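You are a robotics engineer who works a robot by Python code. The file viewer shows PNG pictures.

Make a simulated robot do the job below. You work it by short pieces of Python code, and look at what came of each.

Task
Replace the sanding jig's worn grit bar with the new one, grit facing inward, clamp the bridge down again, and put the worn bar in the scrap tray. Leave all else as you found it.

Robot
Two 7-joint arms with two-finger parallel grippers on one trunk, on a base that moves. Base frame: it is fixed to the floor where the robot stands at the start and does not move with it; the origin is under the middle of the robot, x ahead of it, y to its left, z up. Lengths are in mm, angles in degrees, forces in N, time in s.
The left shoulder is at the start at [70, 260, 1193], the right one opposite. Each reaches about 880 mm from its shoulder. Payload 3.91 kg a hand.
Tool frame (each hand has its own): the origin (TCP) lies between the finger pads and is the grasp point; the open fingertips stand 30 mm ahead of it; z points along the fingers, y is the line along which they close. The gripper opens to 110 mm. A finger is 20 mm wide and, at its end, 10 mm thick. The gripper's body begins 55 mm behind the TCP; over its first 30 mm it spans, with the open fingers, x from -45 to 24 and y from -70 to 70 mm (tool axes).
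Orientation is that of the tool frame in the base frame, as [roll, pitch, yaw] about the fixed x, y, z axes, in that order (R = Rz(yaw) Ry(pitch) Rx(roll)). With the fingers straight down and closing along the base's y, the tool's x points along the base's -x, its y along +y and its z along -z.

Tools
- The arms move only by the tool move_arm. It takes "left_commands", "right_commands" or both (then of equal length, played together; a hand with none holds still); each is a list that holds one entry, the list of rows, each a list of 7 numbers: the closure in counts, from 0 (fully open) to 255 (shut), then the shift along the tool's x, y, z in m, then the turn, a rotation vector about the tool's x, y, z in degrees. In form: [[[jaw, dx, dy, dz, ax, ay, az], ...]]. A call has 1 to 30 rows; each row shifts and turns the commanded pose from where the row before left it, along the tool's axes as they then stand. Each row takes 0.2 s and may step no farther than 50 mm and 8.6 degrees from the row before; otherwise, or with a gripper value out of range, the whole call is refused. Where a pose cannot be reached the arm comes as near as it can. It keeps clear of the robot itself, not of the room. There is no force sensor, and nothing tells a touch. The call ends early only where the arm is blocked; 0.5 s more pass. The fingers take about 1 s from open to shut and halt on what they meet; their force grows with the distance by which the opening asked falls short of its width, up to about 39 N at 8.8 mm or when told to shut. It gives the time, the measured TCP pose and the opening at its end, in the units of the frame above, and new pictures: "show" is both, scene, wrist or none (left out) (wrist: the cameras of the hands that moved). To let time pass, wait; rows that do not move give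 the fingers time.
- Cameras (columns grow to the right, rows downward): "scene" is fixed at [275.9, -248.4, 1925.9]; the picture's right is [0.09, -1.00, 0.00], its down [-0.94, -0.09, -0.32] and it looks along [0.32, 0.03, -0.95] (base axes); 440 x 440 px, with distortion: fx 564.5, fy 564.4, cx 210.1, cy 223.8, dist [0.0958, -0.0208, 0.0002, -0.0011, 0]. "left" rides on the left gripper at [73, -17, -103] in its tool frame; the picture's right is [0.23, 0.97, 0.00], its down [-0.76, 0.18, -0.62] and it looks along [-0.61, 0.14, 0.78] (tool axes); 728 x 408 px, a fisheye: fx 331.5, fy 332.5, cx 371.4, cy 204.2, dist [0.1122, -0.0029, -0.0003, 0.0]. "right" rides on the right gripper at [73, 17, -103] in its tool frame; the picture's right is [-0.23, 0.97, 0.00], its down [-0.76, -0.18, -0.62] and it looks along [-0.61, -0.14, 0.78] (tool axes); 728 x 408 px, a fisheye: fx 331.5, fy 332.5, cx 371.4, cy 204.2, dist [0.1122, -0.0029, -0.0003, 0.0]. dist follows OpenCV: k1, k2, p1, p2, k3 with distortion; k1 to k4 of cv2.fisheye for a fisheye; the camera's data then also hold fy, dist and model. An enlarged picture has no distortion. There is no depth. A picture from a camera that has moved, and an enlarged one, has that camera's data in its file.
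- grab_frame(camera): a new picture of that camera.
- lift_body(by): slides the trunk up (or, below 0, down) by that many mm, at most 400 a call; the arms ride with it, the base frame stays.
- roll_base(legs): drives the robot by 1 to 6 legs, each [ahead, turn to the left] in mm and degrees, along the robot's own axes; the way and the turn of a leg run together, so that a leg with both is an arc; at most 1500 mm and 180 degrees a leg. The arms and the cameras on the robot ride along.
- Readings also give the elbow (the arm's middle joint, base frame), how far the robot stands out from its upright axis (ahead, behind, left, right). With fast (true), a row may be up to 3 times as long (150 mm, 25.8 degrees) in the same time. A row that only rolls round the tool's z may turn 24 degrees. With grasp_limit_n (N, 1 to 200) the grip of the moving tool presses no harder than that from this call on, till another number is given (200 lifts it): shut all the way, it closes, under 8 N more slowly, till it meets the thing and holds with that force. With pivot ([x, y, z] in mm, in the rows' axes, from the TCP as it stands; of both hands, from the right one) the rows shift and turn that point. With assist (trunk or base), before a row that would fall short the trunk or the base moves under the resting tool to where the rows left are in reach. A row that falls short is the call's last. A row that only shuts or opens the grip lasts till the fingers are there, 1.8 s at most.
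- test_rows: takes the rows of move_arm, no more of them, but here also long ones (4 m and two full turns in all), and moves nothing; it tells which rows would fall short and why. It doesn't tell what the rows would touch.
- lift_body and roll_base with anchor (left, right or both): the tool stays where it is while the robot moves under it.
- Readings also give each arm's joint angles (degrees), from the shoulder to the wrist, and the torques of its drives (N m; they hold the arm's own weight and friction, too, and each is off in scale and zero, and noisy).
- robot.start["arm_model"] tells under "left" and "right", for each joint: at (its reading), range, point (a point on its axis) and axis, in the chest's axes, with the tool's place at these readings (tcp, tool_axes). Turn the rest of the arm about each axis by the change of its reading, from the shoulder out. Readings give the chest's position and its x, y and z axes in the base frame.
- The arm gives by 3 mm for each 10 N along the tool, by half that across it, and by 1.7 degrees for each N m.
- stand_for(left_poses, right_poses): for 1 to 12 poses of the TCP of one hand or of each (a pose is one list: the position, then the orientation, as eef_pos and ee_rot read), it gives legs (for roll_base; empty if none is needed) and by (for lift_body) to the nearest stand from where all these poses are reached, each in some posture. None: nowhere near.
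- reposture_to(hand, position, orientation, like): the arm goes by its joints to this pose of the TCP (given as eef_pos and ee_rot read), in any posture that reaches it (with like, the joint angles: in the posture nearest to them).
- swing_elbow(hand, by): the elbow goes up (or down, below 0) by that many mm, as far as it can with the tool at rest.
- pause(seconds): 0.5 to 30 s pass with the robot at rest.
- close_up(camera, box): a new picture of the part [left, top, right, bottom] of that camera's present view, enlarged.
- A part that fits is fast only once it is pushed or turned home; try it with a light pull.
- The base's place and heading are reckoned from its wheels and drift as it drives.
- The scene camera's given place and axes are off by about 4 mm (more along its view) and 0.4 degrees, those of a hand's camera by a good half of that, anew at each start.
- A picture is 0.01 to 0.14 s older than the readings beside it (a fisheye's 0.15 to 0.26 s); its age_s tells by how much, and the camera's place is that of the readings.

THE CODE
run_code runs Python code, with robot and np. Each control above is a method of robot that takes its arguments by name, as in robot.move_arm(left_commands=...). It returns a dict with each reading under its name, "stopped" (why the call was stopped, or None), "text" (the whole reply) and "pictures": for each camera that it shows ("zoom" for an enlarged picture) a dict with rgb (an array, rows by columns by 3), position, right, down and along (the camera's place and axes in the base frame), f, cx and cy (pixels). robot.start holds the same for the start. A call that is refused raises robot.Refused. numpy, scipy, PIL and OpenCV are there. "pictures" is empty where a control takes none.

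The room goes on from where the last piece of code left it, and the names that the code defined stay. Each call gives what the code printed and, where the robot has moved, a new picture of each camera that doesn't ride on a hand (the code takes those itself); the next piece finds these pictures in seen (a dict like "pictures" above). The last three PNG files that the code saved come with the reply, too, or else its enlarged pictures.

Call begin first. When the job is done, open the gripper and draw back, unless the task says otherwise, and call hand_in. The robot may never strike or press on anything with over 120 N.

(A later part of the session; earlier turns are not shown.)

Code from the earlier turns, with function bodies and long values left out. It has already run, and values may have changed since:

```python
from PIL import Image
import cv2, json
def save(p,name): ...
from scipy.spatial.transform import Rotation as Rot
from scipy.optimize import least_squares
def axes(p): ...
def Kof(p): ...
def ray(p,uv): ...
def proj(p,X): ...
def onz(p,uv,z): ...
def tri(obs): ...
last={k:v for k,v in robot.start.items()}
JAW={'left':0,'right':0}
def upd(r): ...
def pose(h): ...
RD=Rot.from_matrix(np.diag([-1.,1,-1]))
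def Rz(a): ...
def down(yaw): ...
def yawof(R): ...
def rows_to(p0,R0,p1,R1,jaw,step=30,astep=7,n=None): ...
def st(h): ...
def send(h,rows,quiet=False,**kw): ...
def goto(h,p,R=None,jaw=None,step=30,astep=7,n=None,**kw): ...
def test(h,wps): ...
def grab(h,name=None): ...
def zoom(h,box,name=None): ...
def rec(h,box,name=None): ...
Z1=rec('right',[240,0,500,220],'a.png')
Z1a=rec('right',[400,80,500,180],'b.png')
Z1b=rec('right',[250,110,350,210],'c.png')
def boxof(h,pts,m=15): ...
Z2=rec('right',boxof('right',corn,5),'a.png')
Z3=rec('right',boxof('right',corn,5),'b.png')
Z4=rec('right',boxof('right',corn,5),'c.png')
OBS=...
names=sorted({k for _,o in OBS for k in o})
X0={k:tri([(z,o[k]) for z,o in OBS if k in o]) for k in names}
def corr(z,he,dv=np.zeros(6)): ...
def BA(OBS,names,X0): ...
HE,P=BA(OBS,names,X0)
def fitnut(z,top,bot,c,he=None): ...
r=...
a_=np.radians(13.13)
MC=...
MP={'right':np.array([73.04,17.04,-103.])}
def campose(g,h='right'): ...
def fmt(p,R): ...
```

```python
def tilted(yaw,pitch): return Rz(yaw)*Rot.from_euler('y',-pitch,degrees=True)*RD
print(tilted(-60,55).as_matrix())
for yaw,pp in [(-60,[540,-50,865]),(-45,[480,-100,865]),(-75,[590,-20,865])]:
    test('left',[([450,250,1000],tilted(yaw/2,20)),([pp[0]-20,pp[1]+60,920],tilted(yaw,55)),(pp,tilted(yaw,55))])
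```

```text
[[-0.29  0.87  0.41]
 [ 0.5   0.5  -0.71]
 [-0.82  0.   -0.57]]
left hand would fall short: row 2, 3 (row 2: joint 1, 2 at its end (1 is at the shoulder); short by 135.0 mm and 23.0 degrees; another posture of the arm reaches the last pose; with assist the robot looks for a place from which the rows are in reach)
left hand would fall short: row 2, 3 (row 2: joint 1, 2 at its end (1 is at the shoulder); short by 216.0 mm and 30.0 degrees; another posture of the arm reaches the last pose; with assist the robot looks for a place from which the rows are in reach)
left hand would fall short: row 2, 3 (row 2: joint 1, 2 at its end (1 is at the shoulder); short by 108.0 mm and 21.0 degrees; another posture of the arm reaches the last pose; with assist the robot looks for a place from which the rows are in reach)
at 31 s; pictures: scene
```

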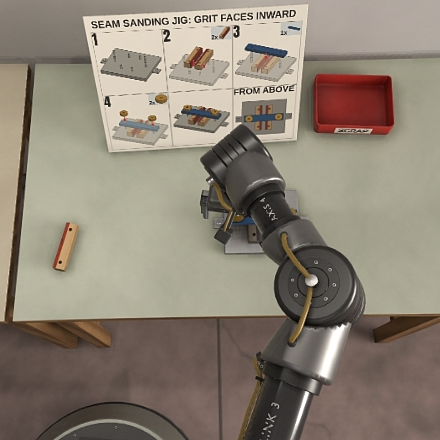

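```python
AM=robot.start['arm_model']
def FK(h,q,full=False):
    m=AM[h];R=Rot.identity();t=np.zeros(3);pts=[]
    for i in range(7):
        p=np.array(m['point'][i]);a=np.array(m['axis'][i]);a=a/np.linalg.norm(a)
        pts.append(R.apply(p)+t)
        r=Rot.from_rotvec(a*(q[i]-m['at'][i]),degrees=True)
        t=R.apply(p-r.apply(p))+t;R=R*r
    c=np.array(last['chest position'])
    out=(R.apply(m['tcp'])+t+c,R*Rot.from_matrix(np.array(m['tool_axes']).T))
    return (out,np.array(pts)+c) if full else out
print(fmt(*FK('right',last['right_joint angles'])))
def IK(h,p,R,q0):
    rg=np.array(AM[h]['range']);mid=rg.mean(1);hw=(rg[:,1]-rg[:,0])/2
    def f(q):
        a,b=FK(h,q);return np.r_[a-p,3*(b*R.inv()).as_rotvec(degrees=True),2*((q-mid)/hw)**3]
    s=least_squares(f,np.clip(q0,rg[:,0]+1,rg[:,1]-1),bounds=(rg[:,0],rg[:,1]),max_nfev=60);return s.x,s.cost
rng=np.random.default_rng(0);rg=np.array(AM['left']['range'])
for i in range(10):
    q,c=IK('left',np.array([540,-50,865.]),tilted(-60,55),rng.uniform(rg[:,0],rg[:,1])*0.7)
    if c<10: print(q.round(),round(c,2),FK('left',q,True)[1][3:].round().tolist())
```

```text
[ 637.9 -271.4  914.7] yaw -2.74 tilt [-0.08 -0.07]
[ 55.  22. -76. 101. -31. -30.  71.] 0.08 [[372.0, 373.0, 998.0], [463.0, 157.0, 1002.0], [462.0, 85.0, 974.0], [485.0, 46.0, 942.0]]
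[ 43.  17. -57. 100. -43. -34.  61.] 0.1 [[334.0, 349.0, 942.0], [463.0, 160.0, 993.0], [462.0, 85.0, 974.0], [485.0, 46.0, 942.0]]
[ 50.  20. -68. 100. -36. -32.  67.] 0.07 [[357.0, 366.0, 974.0], [463.0, 158.0, 999.0], [462.0, 85.0, 974.0], [485.0, 46.0, 942.0]]
[ 50.  20. -68. 100. -36. -32.  67.] 0.07 [[357.0, 366.0, 974.0], [463.0, 158.0, 999.0], [462.0, 85.0, 974.0], [485.0, 46.0, 942.0]]
[ 47.  19. -63. 100. -39. -33.  64.] 0.08 [[348.0, 360.0, 961.0], [463.0, 159.0, 997.0], [462.0, 85.0, 974.0], [485.0, 46.0, 942.0]]
[ 49.  20. -67. 100. -37. -32.  66.] 0.07 [[354.0, 364.0, 969.0], [463.0, 159.0, 998.0], [462.0, 85.0, 974.0], [485.0, 46.0, 942.0]]
[ 50.  20. -68. 100. -36. -32.  67.] 0.07 [[357.0, 366.0, 974.0], [463.0, 158.0, 999.0], [462.0, 85.0, 974.0], [485.0, 46.0, 942.0]]
[ 41.  16. -52.  99. -46. -35.  59.] 0.12 [[326.0, 341.0, 931.0], [463.0, 161.0, 991.0], [462.0, 85.0, 974.0], [485.0, 46.0, 942.0]]
at 31 s; pictures: none, as the robot has not moved
```

```python
pL=np.array([500,60,1020.]);RL=tilted(-60,55)
q,c=IK('left',pL,RL,np.array([55,22,-76,101,-31,-30,71.]));print(q,c)
r=upd(robot.reposture_to(hand='left',position=pL.tolist(),orientation=RL.as_euler('xyz',degrees=True).tolist(),like=q.tolist()));st('left')
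test('left',[([540,-50,950],RL),([540,-50,870],RL)])
```

```text
[ 78.59  40.72 -78.75 127.15 -44.58 -23.75 101.59] 0.571365160047698
left t 34.9 p [ 501.1   59.4 1020.5] yaw -60.0 tilt [ 23.38 -40.76] open 110.3 q [77.3, 40.5, -76.4, 127.2, -46.2, -23.8, 101.7] tq [18.37, -0.46, 8.8, 1.89, 1.62, -0.3, 0.08] stopped None
every row is in reach
at 35 s; pictures: scene
```

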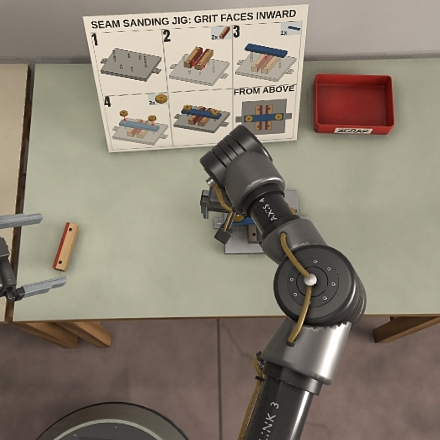

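```python
goto('left',[540,-50,950],RL);goto('left',[540,-55,870],RL);upd(robot.pause(seconds=0.5))
g=grab('left','a.png')
uv=proj(g,P['sL']);print(uv)
ZL=rec('left',[uv[0]-40,uv[1]-50,uv[0]+100,uv[1]+70],'b.png')
ZL2=rec('left',[uv[0]-30,uv[1]-20,uv[0]+30,uv[1]+40],'c.png')
```

```text
left t 36.4 p [538.5 -48.9 949.7] yaw -60.0 tilt [ 23.58 -40.45] open 110.3 q [69.8, 22.8, -80.7, 108.6, -38.4, -30.5, 89.4] tq [20.74, -1.36, 9.21, 3.47, 1.75, -0.12, 0.09] stopped None
left t 37.5 p [540.  -56.2 868. ] yaw -60.0 tilt [ 23.56 -40.73] open 110.3 q [61.1, 21.8, -84.6, 101.1, -26.2, -29.1, 75.2] tq [20.22, -1.47, 8.83, 4.97, 1.7, 0.06, 0.14] stopped None
[348.01 154.03]
at 38 s; pictures: scene, a.png, b.png, c.png
```

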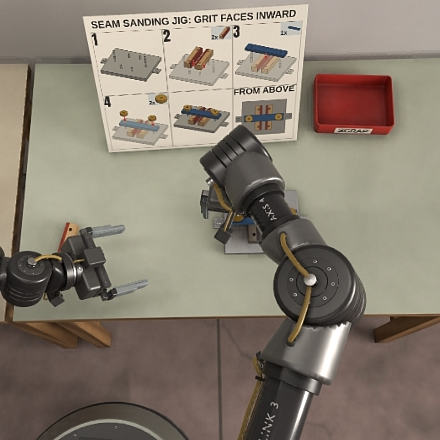

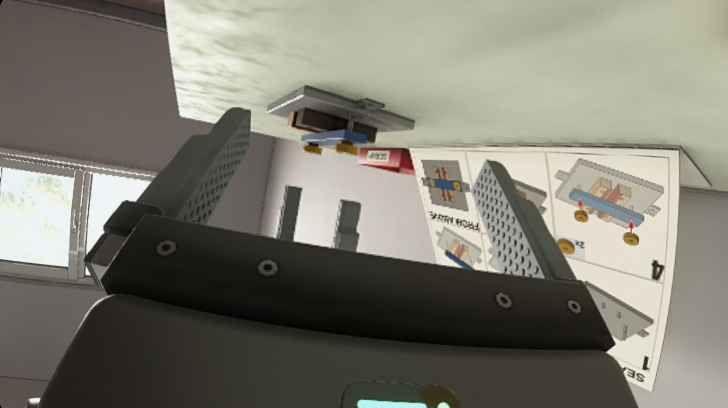

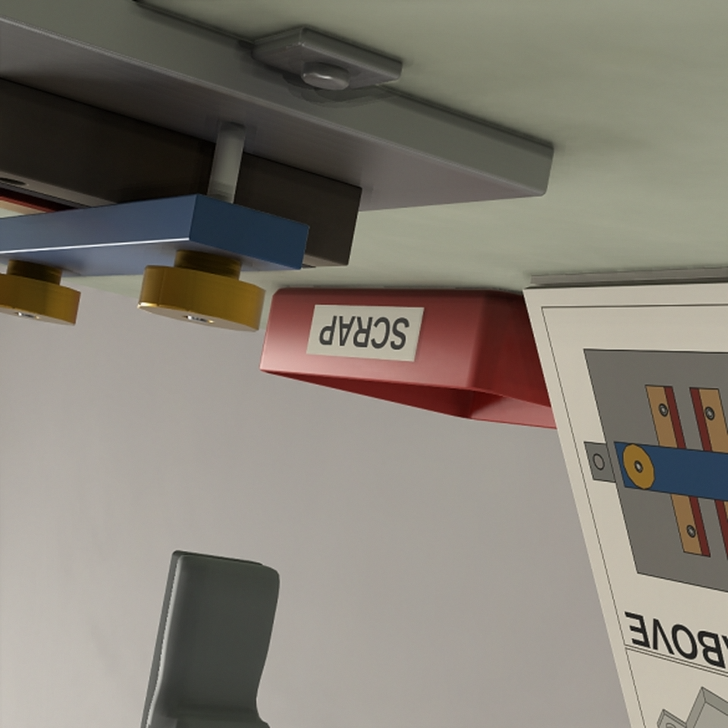

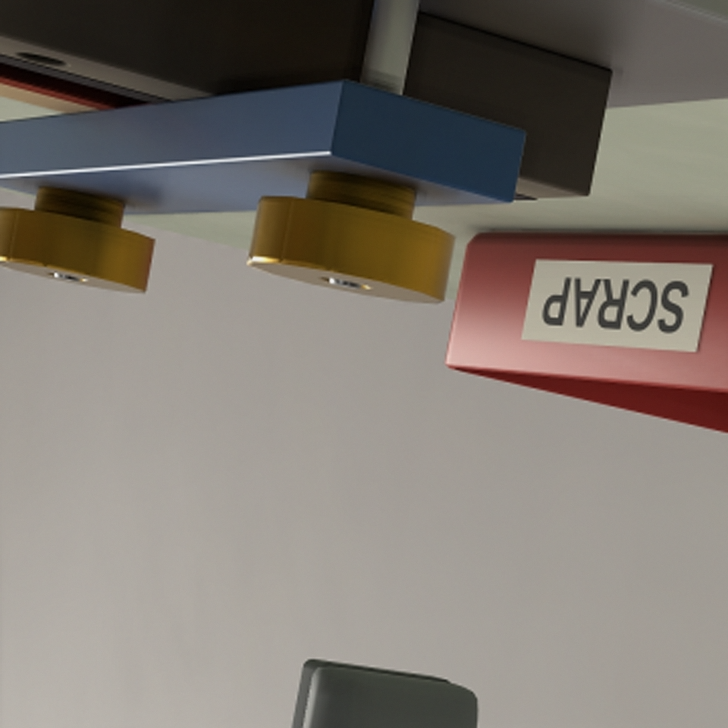

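```python
CMD={'right':(np.array([639.6,-271.3,915.0]),down(-2.8)),'left':pose('left')}
def apply_rows(p,R,rows):
    for r in rows:
        p=p+R.apply(np.array(r[1:4])*1000); R=R*Rot.from_rotvec(r[4:7],degrees=True)
    return p,R
def do(h,rows,free=True,quiet=False,**kw):
    r=send(h,rows,quiet=True,**kw)
    p,R=apply_rows(*CMD[h],rows); pm,Rm=pose(h)
    e=pm-p; er=(Rm*R.inv()).as_rotvec(degrees=True)
    if r['stopped']: CMD[h]=(pm,Rm); st(h); raise RuntimeError('stopped')
    if free and np.linalg.norm(e)<4: p=p+0.15*e; R=Rot.from_rotvec(0.2*er,degrees=True)*R
    CMD[h]=(p,R)
    if not quiet: print(h,'t',last['clock'],fmt(pm,Rm),'err',e.round(1),er.round(1),'open',last[h+'_opening'],'q',np.round(last[h+'_joint angles']).astype(int).tolist(),'tq',last[h+'_joint torques'])
    return r
def go(h,p,R=None,jaw=None,step=30,astep=7,n=None,**kw):
    p0,R0=CMD[h]
    return do(h,rows_to(p0,R0,p,R0 if R is None else R,JAW[h] if jaw is None else jaw,step,astep,n),**kw)
def jawmm(w): return int(round(np.clip(255*(1-w/110),0,255)))
def grip(h,j,n=2,**kw): return do(h,[[j,0,0,0,0,0,0]]*n,**kw)
def roll(h,deg,dz=0,per=20,**kw):
    # deg>0: counter-clockwise seen from above; dz up in mm
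    n=int(np.ceil(abs(deg)/per)); return do(h,[[JAW[h],0,0,-dz/1000/n,0,0,-deg/n]]*n,**kw)
def warp(z,c,u,v,hw,hh,s):
    xs=(np.arange(int(2*hw*s))+0.5)/s-hw; ys=hh-(np.arange(int(2*hh*s))+0.5)/s
    X=c+xs[None,:,None]*u+ys[:,None,None]*v
    cc=(X-z['position'])@axes(z)
    if z.get('model'): 
        uv=proj(z,X.reshape(-1,3)).reshape(X.shape[0],X.shape[1],2); mx,my=uv[...,0],uv[...,1]
    else: mx=z['f']*cc[...,0]/cc[...,2]+z['cx']; my=z.get('fy',z['f'])*cc[...,1]/cc[...,2]+z['cy']
    return cv2.remap(z['rgb'],mx.astype('f4'),my.astype('f4'),cv2.INTER_CUBIC)
LOFF=np.zeros(3)
def side(c,hw=32,hh=26,s=11,name=None,g=None):
    c=np.array(c,float); g=grab('left'); d=c-g['position']; d[2]=0; d/=np.linalg.norm(d); u=np.array([d[1],-d[0],0]); v=np.array([0,0,1.])
    cc=c+LOFF
    uv=proj(g,[cc+a*hw*u+b*hh*v for a in(-1,1) for b in(-1,1)]); lo=uv.min(0)-2;hi=uv.max(0)+2
    z=zoom('left',[max(lo[0],0),max(lo[1],0),hi[0],hi[1]]); im=warp(z,cc,u,v,hw,hh,s)
    for zz in range(int(np.ceil((c[2]-hh)/5)*5),int(c[2]+hh)+1,5):
        y=int((hh-(zz-c[2]))*s); cv2.line(im,(0,y),(14,y),(0,255,0),1); cv2.line(im,(int(hw*s)-4,y),(int(hw*s)+4,y),(0,255,0),1); cv2.putText(im,str(zz),(16,y+4),0,0.4,(0,255,0),1)
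    if name: Image.fromarray(im).save(name)
    return im
SL=np.array([664.5,-272.0,836]);SR=np.array([676.4,-377.6,836])
go('right',[SL[0],SL[1],880],down(-3),jaw=jawmm(48)); grip('right',jawmm(48))
side([SL[0],SL[1],835],name='a.png')
g=grab('right','b.png')
```

```text
right t 39.3 [ 664.7 -271.9  880. ] yaw -3.10 tilt [ 0.19 -0.11] err [0.2 0.1 0. ] [-0.1 -0.2 -0.1] open 48.4 q [94, 16, -118, 51, -70, 19, 130] tq [28.37, 1.18, 6.1, -1.46, 0.07, 0.05, -0.18]
right t 39.8 [ 664.6 -272.   880.1] yaw -3.10 tilt [ 0.19 -0.11] err [ 0.1 -0.   0.1] [-0.1 -0.2 -0.1] open 48.4 q [94, 16, -118, 51, -70, 19, 130] tq [27.97, 1.01, 5.95, -1.85, 0.12, 0.19, -0.28]
at 40 s; pictures: scene, a.png, b.png
```

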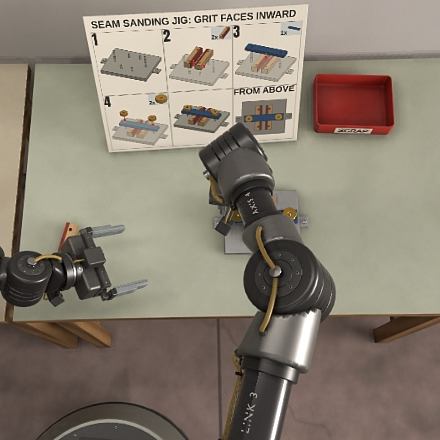

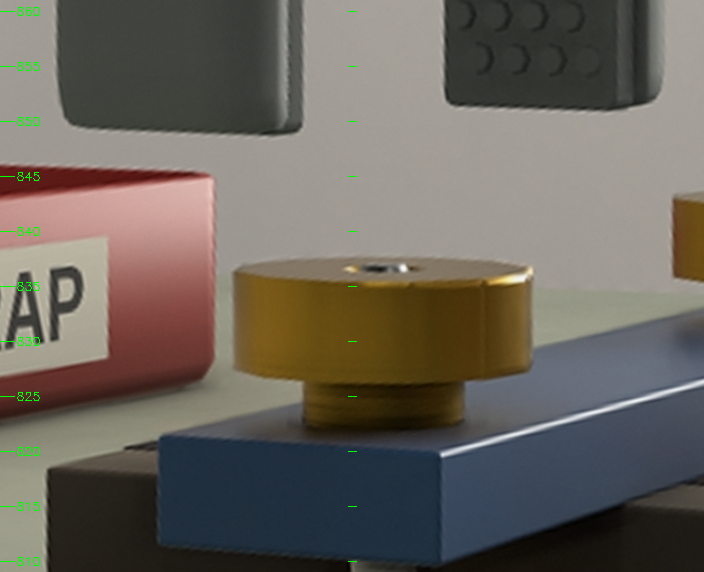

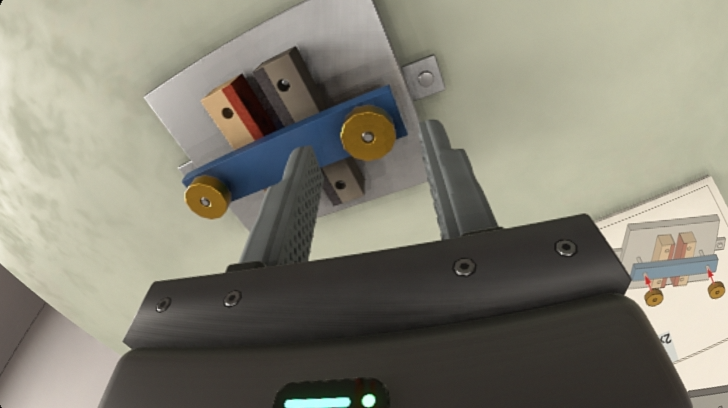

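```python
LOFF=np.array([-0.87*2.8,-0.49*2.8,0.5])
def toolcam(z):
    # the picture's camera, expressed in the tool frame (with mounting correction)
    q=dict(z); q['position']=MP['right']+HE[:3]; A=Rot.from_rotvec(HE[3:],degrees=True).as_matrix()@MC['right']; q['right'],q['down'],q['along']=A.T; return q
def toolview(zt,hw=30,hh=30,s=11,c=(0,0),name=None,marks=True):
    # plane z=zt of the tool frame; picture up = -x tool (away from camera), right = -y tool (seen from above)
    g=toolcam(grab('right')); u=np.array([0,-1.,0]); v=np.array([-1.,0,0]); cc=np.array([c[0],c[1],zt],float)
    uv=proj(g,[cc+a*hw*u+b*hh*v for a in(-1,1) for b in(-1,1)]); lo=uv.min(0)-2;hi=uv.max(0)+2
    z=toolcam(zoom('right',[max(lo[0],0),max(lo[1],0),min(hi[0],728),min(hi[1],408)])); im=warp(z,cc,u,v,hw,hh,s)
    if marks:
        for k in range(-100,101,5):
            x=int((hw+k)*s);y=int((hh+k)*s);L=6 if k%10==0 else 3
            if k: cv2.line(im,(x,int(hh*s)-L),(x,int(hh*s)+L),(0,255,0),1); cv2.line(im,(int(hw*s)-L,y),(int(hw*s)+L,y),(0,255,0),1)
        cv2.circle(im,(int(hw*s),int(hh*s)),1,(255,0,0),-1)
    if name: Image.fromarray(im).save(name)
    return im
def both(c,zt,name='a.png'):
    a=side(c,hw=30,hh=26); b=toolview(zt,hw=30,hh=26); Image.fromarray(np.hstack([a,b])).save(name)
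go('right',[SL[0],SL[1],854.5],down(-3),step=10)
both([SL[0],SL[1],835],18.5)
```

```text
right t 40.8 [ 664.4 -272.5  853.4] yaw -3.10 tilt [ 0.09 -0.11] err [-0.1 -0.5 -1.1] [-0.1 -0.1 -0.1] open 48.4 q [91, 16, -118, 49, -69, 18, 130] tq [27.76, 0.82, 5.81, -1.36, 0.16, 0.03, -0.19]
at 41 s; pictures: scene, a.png
```

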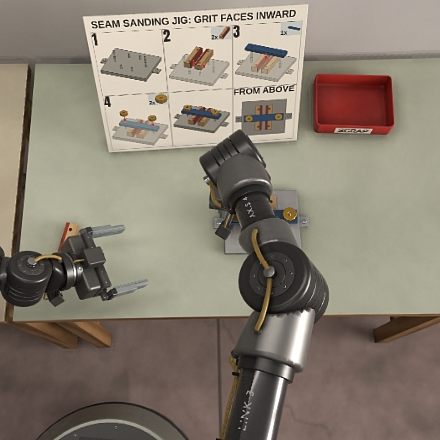

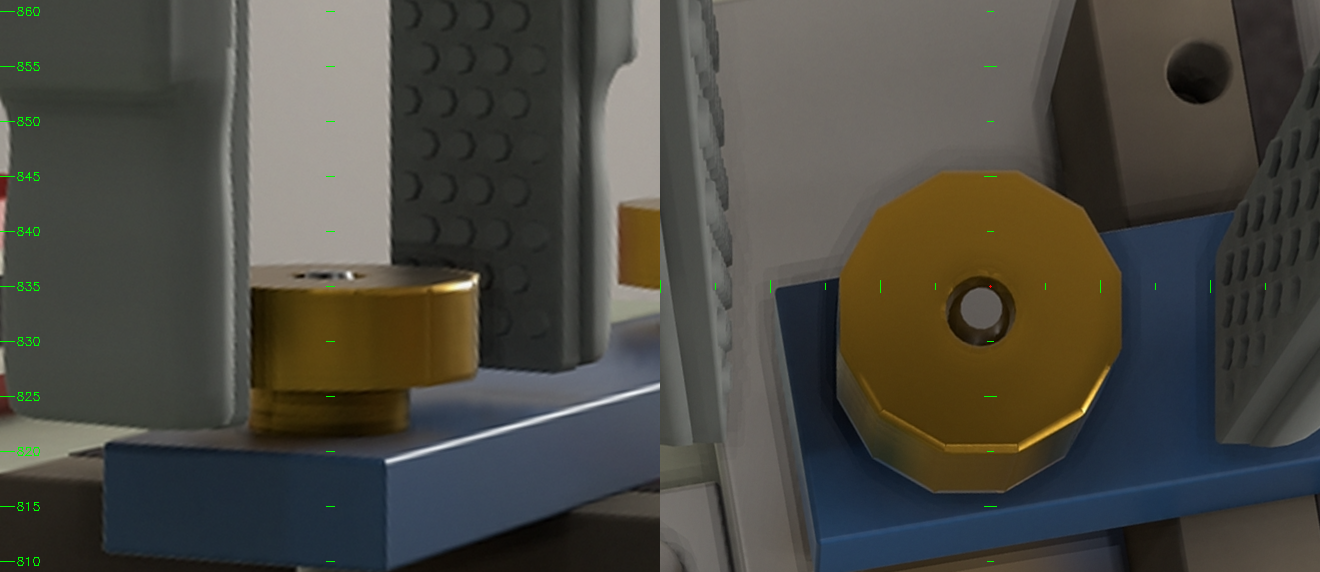

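```python
Z5=rec('right',[130,0,480,300],'a.png')
toolview(30,hw=40,hh=25,s=14,name='b.png')
print(fmt(*campose(Z5)))
```

```text
[ 665.5 -270.9  853. ] yaw -3.03 tilt [-0.1  -0.14]
at 41 s; pictures: a.png, b.png
```

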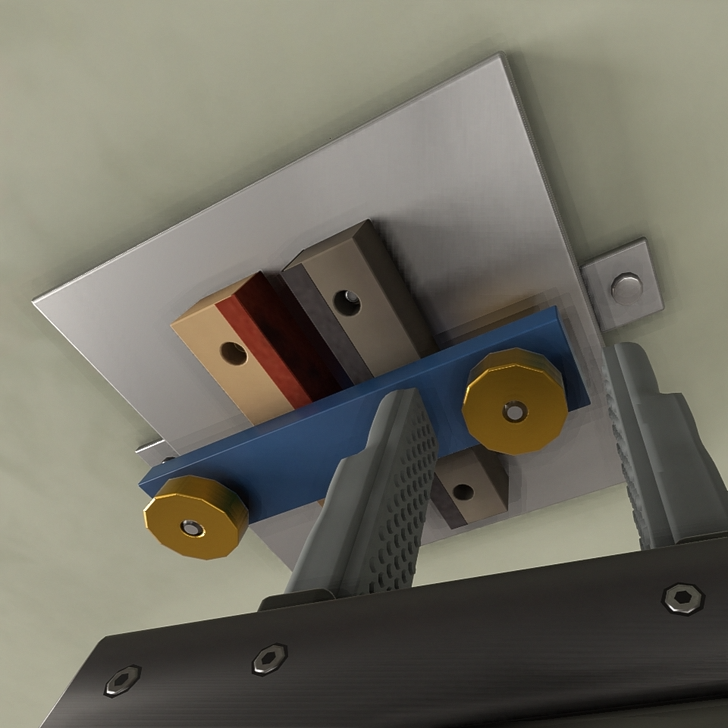

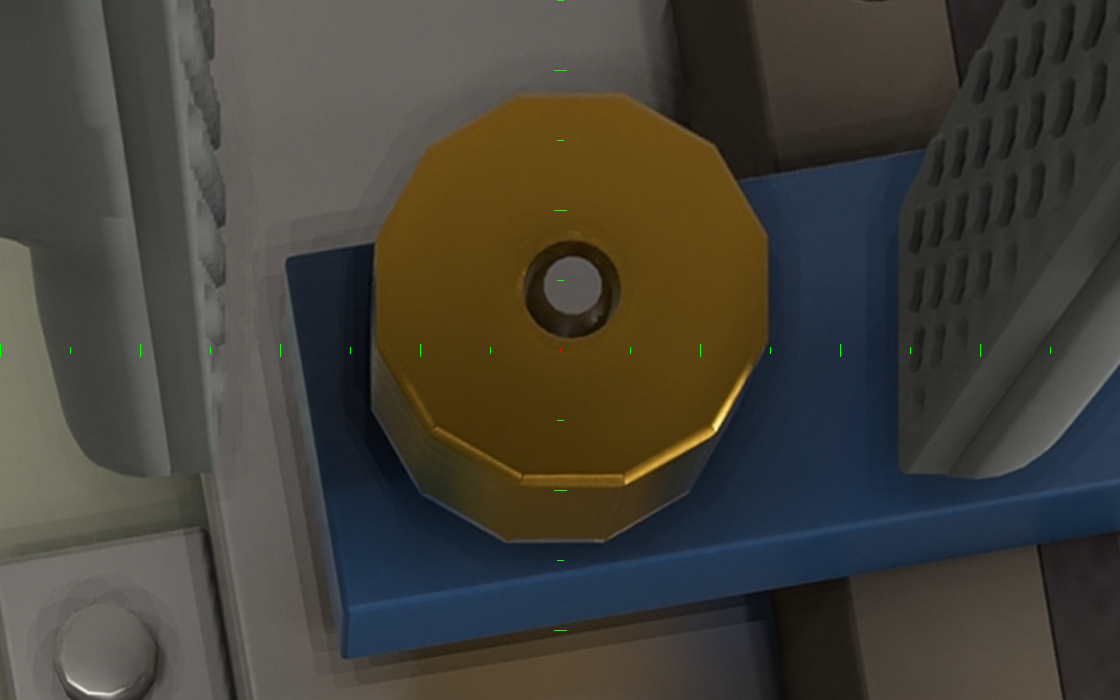

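```python
o5=dict(sL=(515,412),sR=(191,528),wn=(346,303),wf=(463,492),gn=(233,353),pnL=(500,55),pnR=(33,301),bnL=(556,320),bnR=(139,485),bfL=(590,405))
def pnp(z,o,PP):
    z=dict(z); z['tcp']=campose(z)
    s=least_squares(lambda dv:(proj(corr(z,HE,dv),[PP[k] for k in o])-np.array(list(o.values()))).ravel(),np.zeros(6))
    print('pnp dv',s.x,'rms',np.sqrt(np.mean(s.fun**2))); return corr(z,HE,s.x),s.x
q5,dv=pnp(Z5,o5,P); print(q5['position'])
upd(robot.pause(seconds=1))
both([SL[0],SL[1],835],18.5)
```

```text
pnp dv [-1.34 -1.25  6.32  0.23 -0.07 -0.1 ] rms 0.7123178359807205
[ 593.03 -249.79  962.42]
at 42 s; pictures: scene, a.png
```

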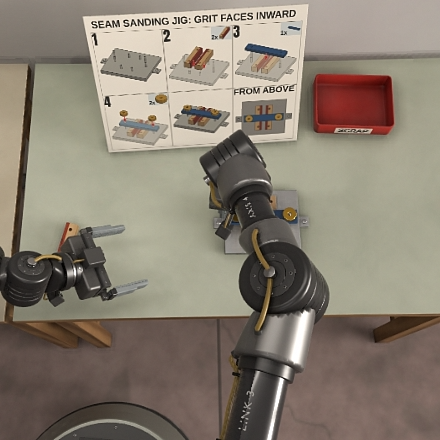

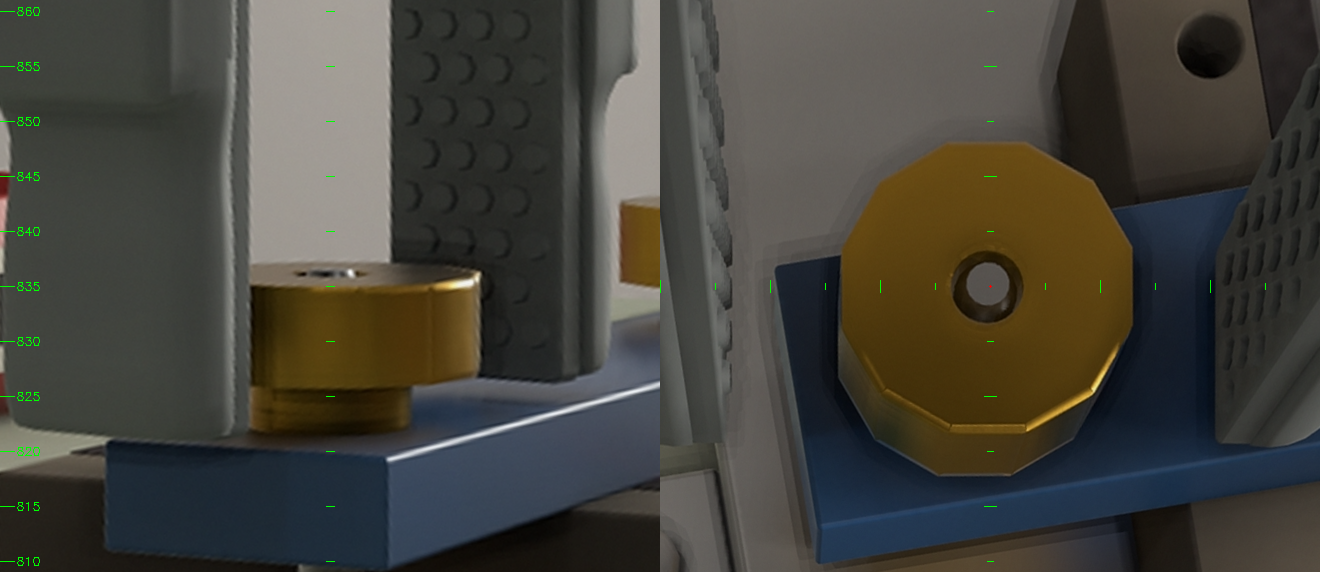

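```python
def rest(t=0.5): return upd(robot.pause(seconds=t))
grip('right',255,n=2,free=False); rest()
a=np.hstack([side([SL[0],SL[1],835],hw=30,hh=22),toolview(18.5,hw=30,hh=22)])
roll('right',90,dz=0.3,per=10,free=False); rest()
b=np.hstack([side([SL[0],SL[1],835],hw=30,hh=22),toolview(18.5,hw=30,hh=22)])
Image.fromarray(np.vstack([a,b])).save('a.png')
```

```text
right t 42.8 [ 664.5 -272.6  853.5] yaw -3.10 tilt [ 0.2  -0.01] err [ 0.  -0.5 -0.8] [ 0.  -0.2 -0.1] open 26.2 q [91, 16, -118, 49, -69, 19, 130] tq [28.29, 1.01, 5.7, -1.73, 0.13, 0.13, -0.23]
right t 45.5 [ 664.3 -271.   854.3] yaw 87.10 tilt [-0.09  0.1 ] err [-0.2  1.1 -0.3] [0.1 0.1 0.1] open 26.2 q [94, 15, -128, 53, -61, 25, 46] tq [29.12, 2.36, 4.9, -3.08, 0.21, -0.35, -0.25]
at 46 s; pictures: scene, a.png
```

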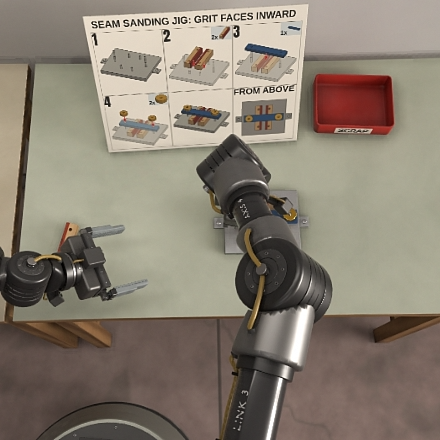

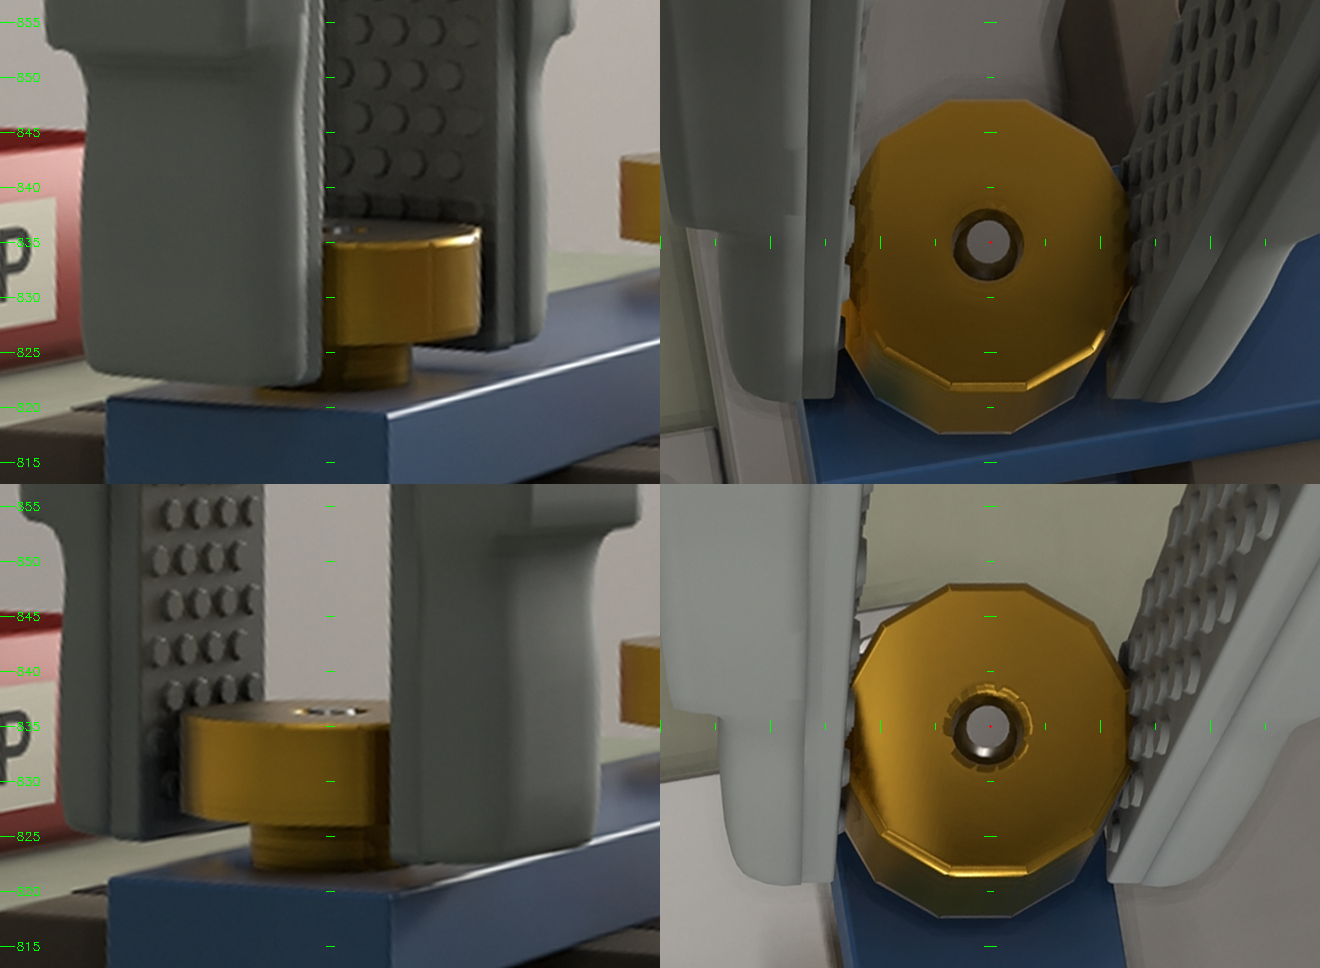

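```python
roll('right',180,dz=0.7,per=15,free=False); rest()
a=np.hstack([side([SL[0],SL[1],835],hw=30,hh=22),toolview(18.5,hw=30,hh=22)])
grip('right',jawmm(42),n=2); 
roll('right',-180,per=24); rest()
b=np.hstack([side([SL[0],SL[1],835],hw=30,hh=22),toolview(18.5,hw=30,hh=22)])
Image.fromarray(np.vstack([a,b])).save('a.png')
```

```text
right t 48.9 [ 663.7 -274.4  855. ] yaw -93.00 tilt [-0.02 -0.3 ] err [-0.8 -2.3 -0.3] [-0.3  0.   0. ] open 26.2 q [94, 15, -128, 53, -61, 24, -134] tq [31.15, -0.41, 6.69, -3.98, 1.31, -0.38, -0.29]
right t 50.3 [ 664.4 -271.4  855.3] yaw -93.10 tilt [ 0.19 -0.21] err [-0.1  0.7 -0. ] [-0.2 -0.2 -0.1] open 42.2 q [94, 15, -128, 53, -61, 24, -134] tq [27.27, 0.19, 5.37, -2.59, 0.16, 0.21, -0.22]
right t 52.3 [ 664.6 -271.4  855.5] yaw 86.90 tilt [ 0.2  -0.01] err [0.1 0.6 0.2] [ 0.  -0.1 -0.1] open 42.2 q [88, 16, -111, 45, -73, 14, 35] tq [27.54, 1.36, 6.05, -1.44, 0.0, 0.06, -0.17]
at 53 s; pictures: scene, a.png
```

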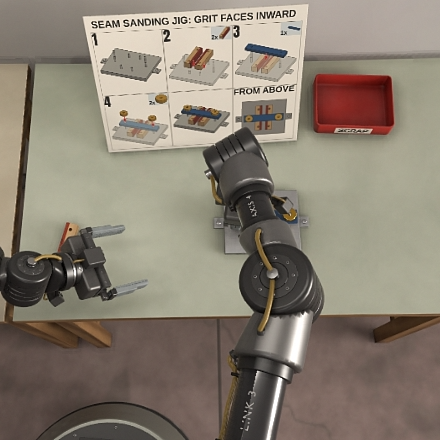

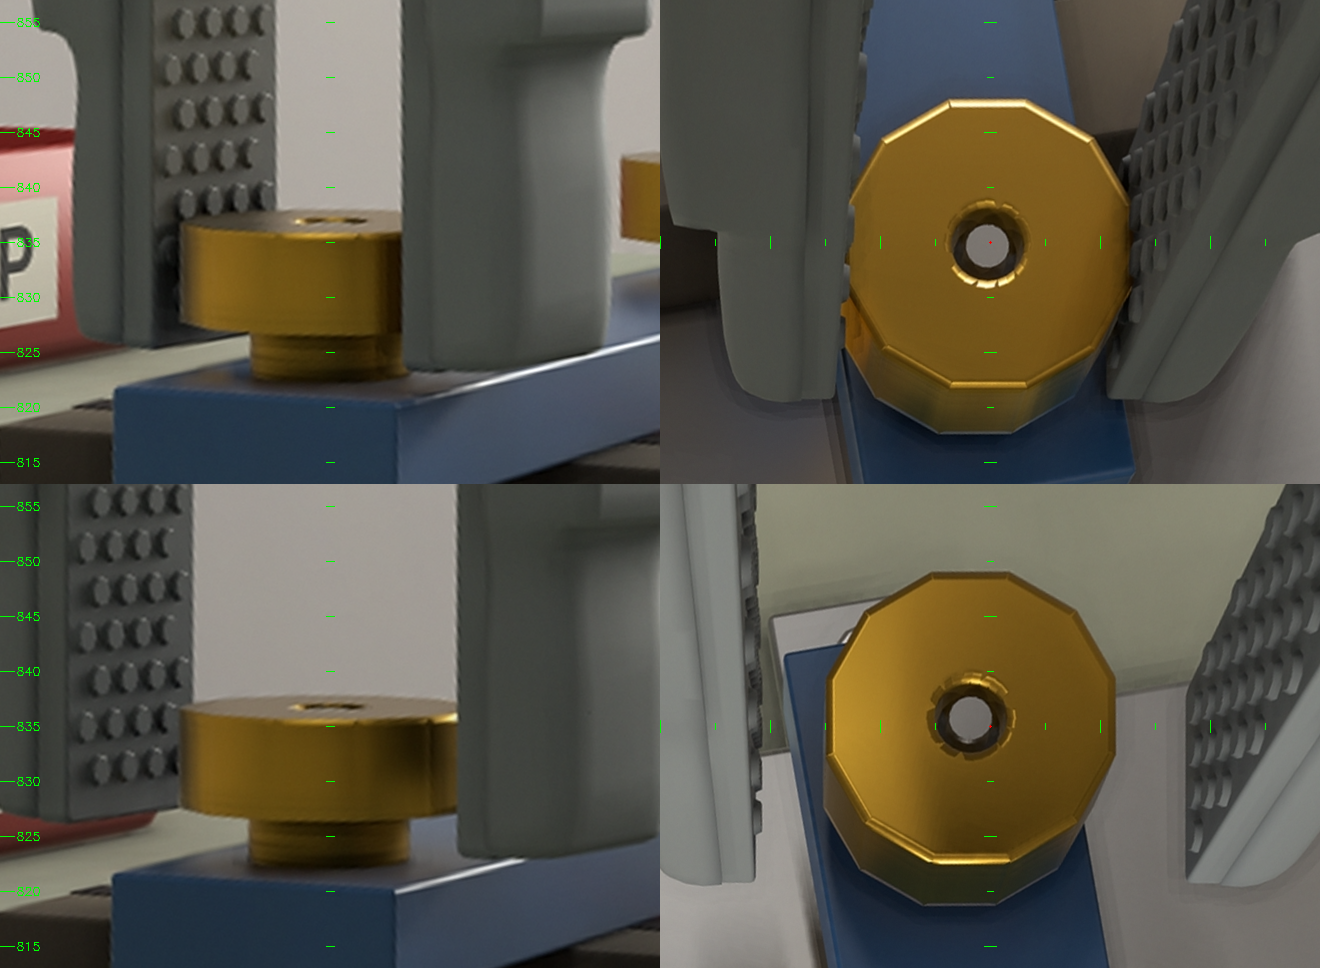

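```python
import time
t0=time.time()
r=roll('right',-90,per=24); rest(); print(time.time()-t0)
print(last['robot x, y, heading'],last['chest position'],last['chest axes'],fmt(*CMD['right']))
b=np.hstack([side([SL[0],SL[1],835],hw=30,hh=22),toolview(18.5,hw=30,hh=22)])
Image.fromarray(b).save('a.png'); print(time.time()-t0)
```

```text
right t 54.0 [ 664.7 -271.5  855.8] yaw -3.40 tilt [ 0.09 -0.11] err [0.2 0.4 0.4] [-0.1 -0.  -0.4] open 42.2 q [89, 16, -112, 45, -73, 14, 125] tq [28.33, 0.71, 6.08, -0.49, 0.02, 0.09, -0.23]
1.5269663333892822
[-0.5, -1.6, 0.0] [0.3, 1.7, 1198.2] [[1.0, 0.0, -0.0002], [0.0, 1.0, 0.0], [0.0002, 0.0, 1.0]] [ 664.5 -271.8  855.4] yaw -3.12 tilt [ 0.08 -0.06]
11.663113594055176
at 55 s; pictures: scene, a.png
```

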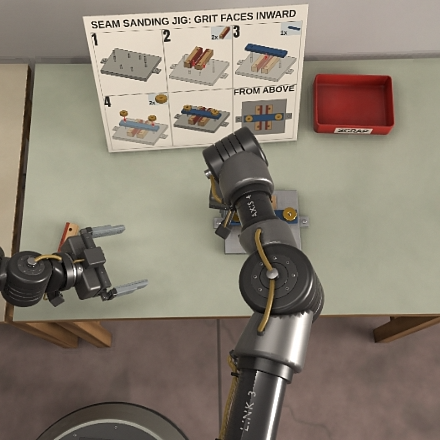

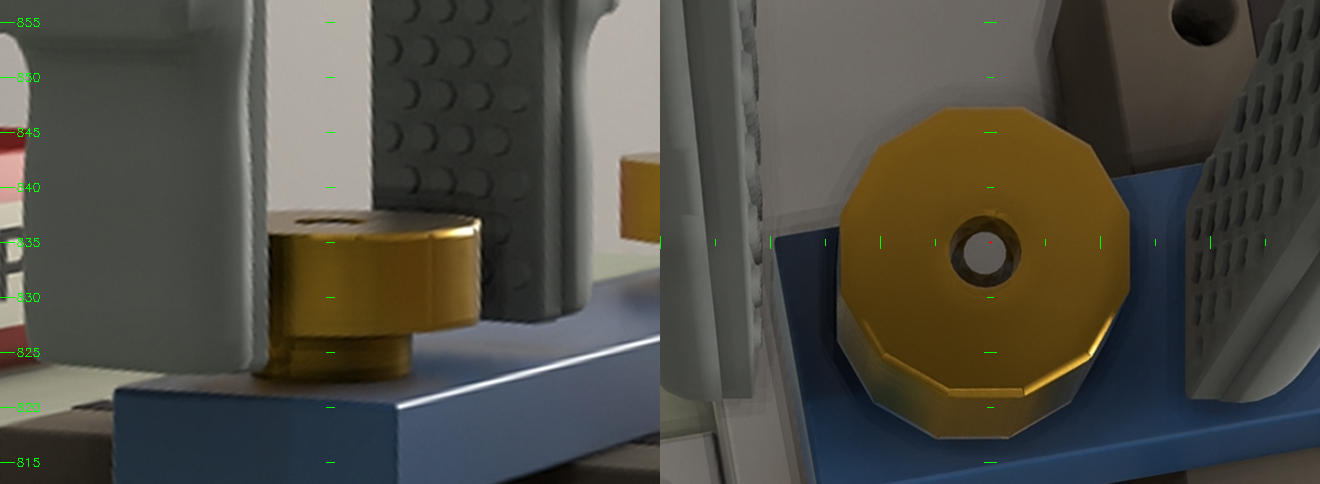

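```python
def gold(im):
    f=cv2.GaussianBlur(im,(0,0),1.2).astype(float); r,g,b=f[...,0],f[...,1],f[...,2]
    return ((r>1.55*b+4)&(g>1.25*b+2)&(g>0.58*r)&(r>g))
def nutz(im,c,hw,hh,s=11,cols=(-6,3)):
    m=gold(im)[:,int((hw+cols[0])*s):int((hw+cols[1])*s)].mean(1)>0.6
    ys=np.where(m)[0]; return c[2]+hh-ys.min()/s,c[2]+hh-ys.max()/s
def pullcheck(c,mm=2):
    a=side(c,hw=22,hh=20); do('right',[[255,0,0,-mm/1000,0,0,0],[255,0,0,0,0,0,0]],free=False,quiet=True); rest(); p1=pose('right')[0]
    b=side(c,hw=22,hh=20); za,zb_=nutz(a,c,22,20),nutz(b,c,22,20)
    print('  nut z',np.round(za,2),'pulled',np.round(zb_,2),'tcp z',p1[2]); return a,b,zb_[1]-za[1]
def unstroke(c,deg=270):
    grip('right',255,n=1,free=False,quiet=True)
    roll('right',deg,dz=deg/360,per=15,free=False); rest()
    a,b,d=pullcheck(c)
    return a,b,d
def back(deg=270,mm=2):
    do('right',[[255,0,0,mm/1000,0,0,0],[255,0,0,0,0,0,0]],free=False,quiet=True)
    grip('right',jawmm(42),n=1,free=False,quiet=True); roll('right',-deg,per=23,free=False)
go('right',[SL[0],SL[1],855.0],down(-3))
ims=[];NT=1
for k in range(3):
    a,b,d=unstroke([SL[0],SL[1],835]); ims.append(np.vstack([a,b])); NT+=1
    if d>1: print('FREE'); break
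    back()
Image.fromarray(np.hstack(ims)).save('a.png')
```

```text
right t 55.1 [ 665.6 -272.5  853.2] yaw -3.20 tilt [-0.21 -0.19] err [ 1.1 -0.5 -1.8] [-0.2  0.2 -0.2] open 42.2 q [88, 16, -112, 45, -73, 14, 125] tq [27.97, 0.05, 5.33, -1.45, 0.14, 0.12, -0.24]
right t 60.6 [ 663.4 -272.5  855.3] yaw -93.00 tilt [-0.01 -0.1 ] err [-1.3 -0.4 -0.2] [-0.1 -0.   0. ] open 26.2 q [94, 15, -129, 53, -61, 25, -133] tq [30.62, 0.98, 5.14, -4.15, 0.69, -0.6, -0.27]
  nut z [837.91 823.09] pulled [837.82 823.  ] tcp z 855.3
right t 66.9 [ 664.5 -271.2  853. ] yaw -3.20 tilt [-0.02 -0.3 ] err [-0.2  0.9 -2.5] [-0.3 -0.  -0.2] open 41.9 q [89, 16, -112, 47, -73, 14, 126] tq [28.38, 0.75, 5.83, -1.6, 0.16, 0.27, -0.32]
right t 72.0 [ 664.1 -272.3  855.6] yaw -92.70 tilt [-0.2   0.01] err [-0.6 -0.2 -0.6] [0.  0.2 0.3] open 26.2 q [96, 15, -128, 54, -62, 25, -134] tq [28.39, 0.36, 6.23, -2.73, 0.61, -0.09, -0.14]
  nut z [838.36 823.64] pulled [838.55 823.82] tcp z 855.6
right t 77.7 [ 664.2 -271.9  855.4] yaw -3.20 tilt [-0.02 -0.3 ] err [-0.5  0.2 -0.8] [-0.3 -0.  -0.2] open 42.2 q [90, 16, -111, 48, -74, 14, 126] tq [27.69, 0.52, 5.92, -0.91, 0.15, 0.09, -0.16]
right t 82.6 [ 664.  -272.4  855.8] yaw -93.00 tilt [-0.2   0.01] err [-0.7 -0.3 -1.2] [0.  0.2 0. ] open 26.2 q [95, 15, -127, 54, -63, 24, -134] tq [27.62, -0.02, 5.32, -2.81, 0.05, 0.09, -0.25]
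  nut z [839.18 824.36] pulled [839.09 824.36] tcp z 855.8
right t 88.1 [ 664.  -272.1  855.4] yaw -3.20 tilt [-0.01 -0.2 ] err [-0.7 -0.  -1.6] [-0.2 -0.  -0.2] open 42.5 q [92, 16, -116, 49, -72, 17, 129] tq [27.88, 0.26, 5.99, -1.76, -0.01, 0.12, -0.22]
at 88 s; pictures: scene, a.png
```

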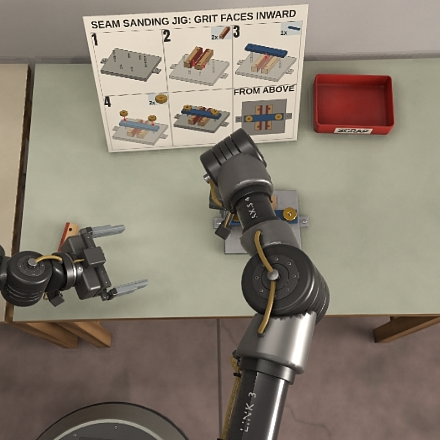

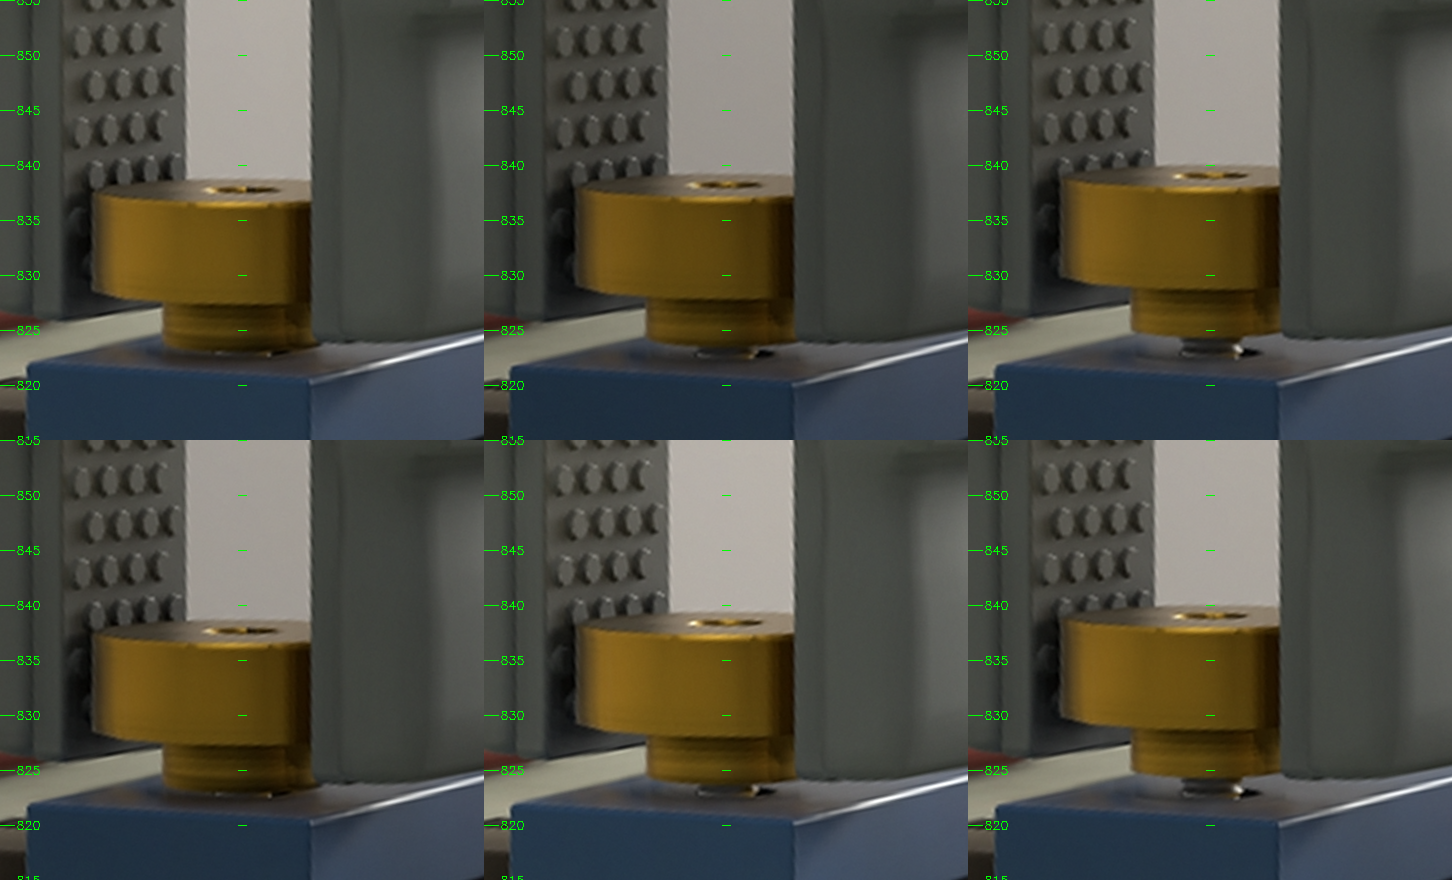

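```python
def back(deg=270,mm=2):
    do('right',[[255,0,0,mm/1000,0,0,0],[255,0,0,0,0,0,0]],free=False,quiet=True)
    grip('right',jawmm(42),n=1,quiet=True); roll('right',-deg,per=23)
def unscrew(S,n,zbot,yaw0=-3):
    global NT
    ims=[];free=False
    for k in range(n):
        go('right',[S[0],S[1],854.7+(zbot-821.7)],down(yaw0),quiet=True)
        a,b,d=unstroke([S[0],S[1],838]); ims.append(np.vstack([a,b])); NT+=1
        zbot=nutz(a,[0,0,838],22,20)[1]
        if d>0.8: print('FREE'); free=True; break
        back()
    Image.fromarray(np.hstack(ims[-3:])).save('a.png'); print('strokes',NT); return zbot,free
zbot,free=unscrew(SL,5,824.36)
```

```text
right t 93.3 [ 664.  -272.4  856.1] yaw -92.90 tilt [-0.12 -0.29] err [-0.5 -0.4 -1.7] [-0.3  0.1  0.1] open 26.2 q [96, 15, -130, 55, -60, 26, -132] tq [27.42, -0.68, 5.92, -1.27, 0.55, 0.51, -0.27]
  nut z [839.82 825.18] pulled [839.82 825.27] tcp z 856.1
right t 98.9 [ 663.8 -271.5  856.9] yaw -3.10 tilt [ 0.2  -0.01] err [-0.6  0.4 -0.6] [ 0.1 -0.2 -0.1] open 42.4 q [92, 16, -115, 50, -72, 17, 129] tq [25.74, -0.41, 5.38, -1.4, -0.02, 0.13, -0.23]
right t 104.4 [ 664.  -273.1  856.5] yaw -93.00 tilt [-0.1   0.01] err [-0.4 -1.  -2.2] [ 0.   0.1 -0. ] open 26.3 q [97, 15, -130, 55, -61, 26, -132] tq [27.84, -0.43, 5.7, -2.89, 0.46, 0.22, -0.19]
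  nut z [839.18 825.36] pulled [842.27 827.64] tcp z 857.4
FREE
strokes 6
at 106 s; pictures: scene, a.png
```

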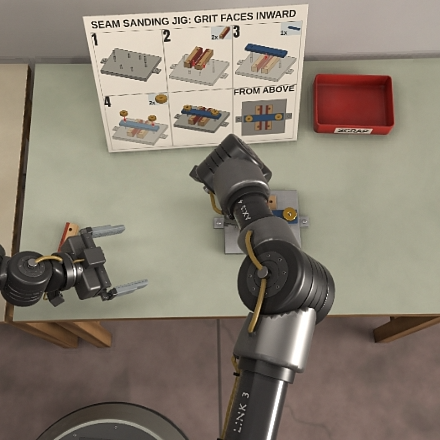

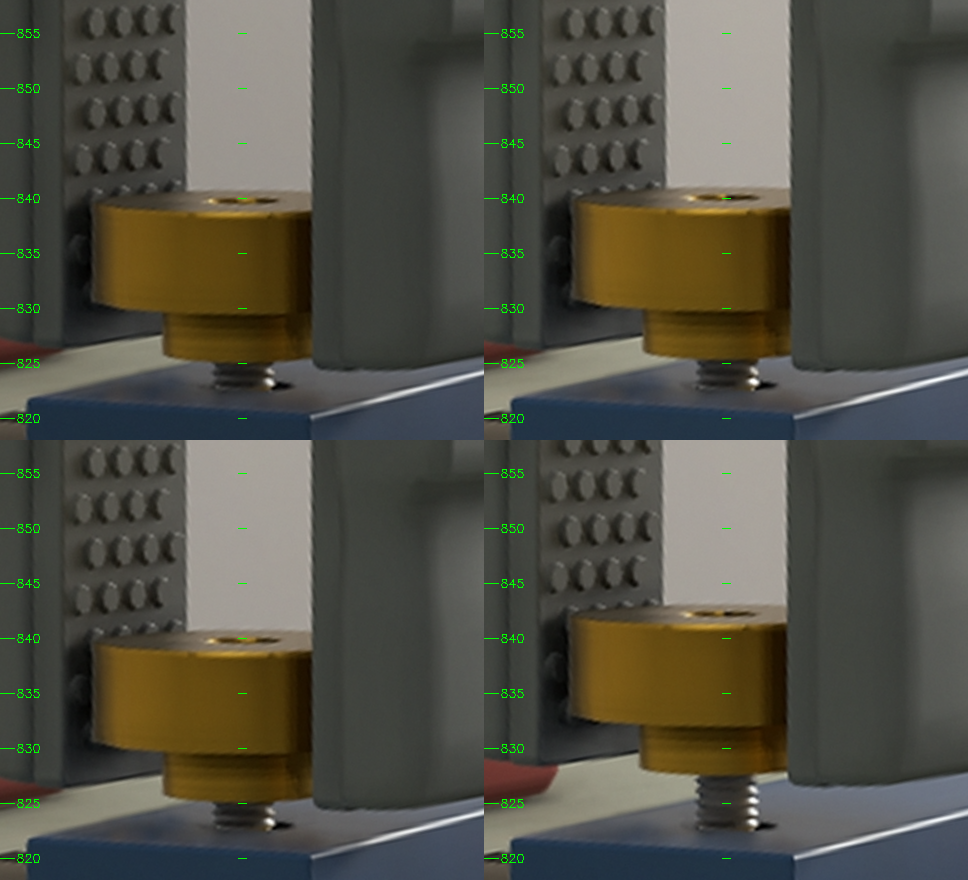

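```python
p,R=CMD['right']; go('right',p+[0,0,14],step=3,free=False); rest()
a=np.hstack([side([SL[0],SL[1],840],hw=30,hh=24),toolview(18.5,hw=30,hh=24)])
Image.fromarray(a).save('a.png')
```

```text
right t 107.6 [ 663.3 -273.   872.6] yaw -93.00 tilt [-0.1   0.01] err [-1.1 -0.9 -2.1] [ 0.   0.1 -0. ] open 26.3 q [99, 16, -130, 57, -62, 27, -132] tq [27.53, 0.26, 5.93, -3.42, 0.0, 0.24, -0.29]
at 108 s; pictures: scene, a.png
```

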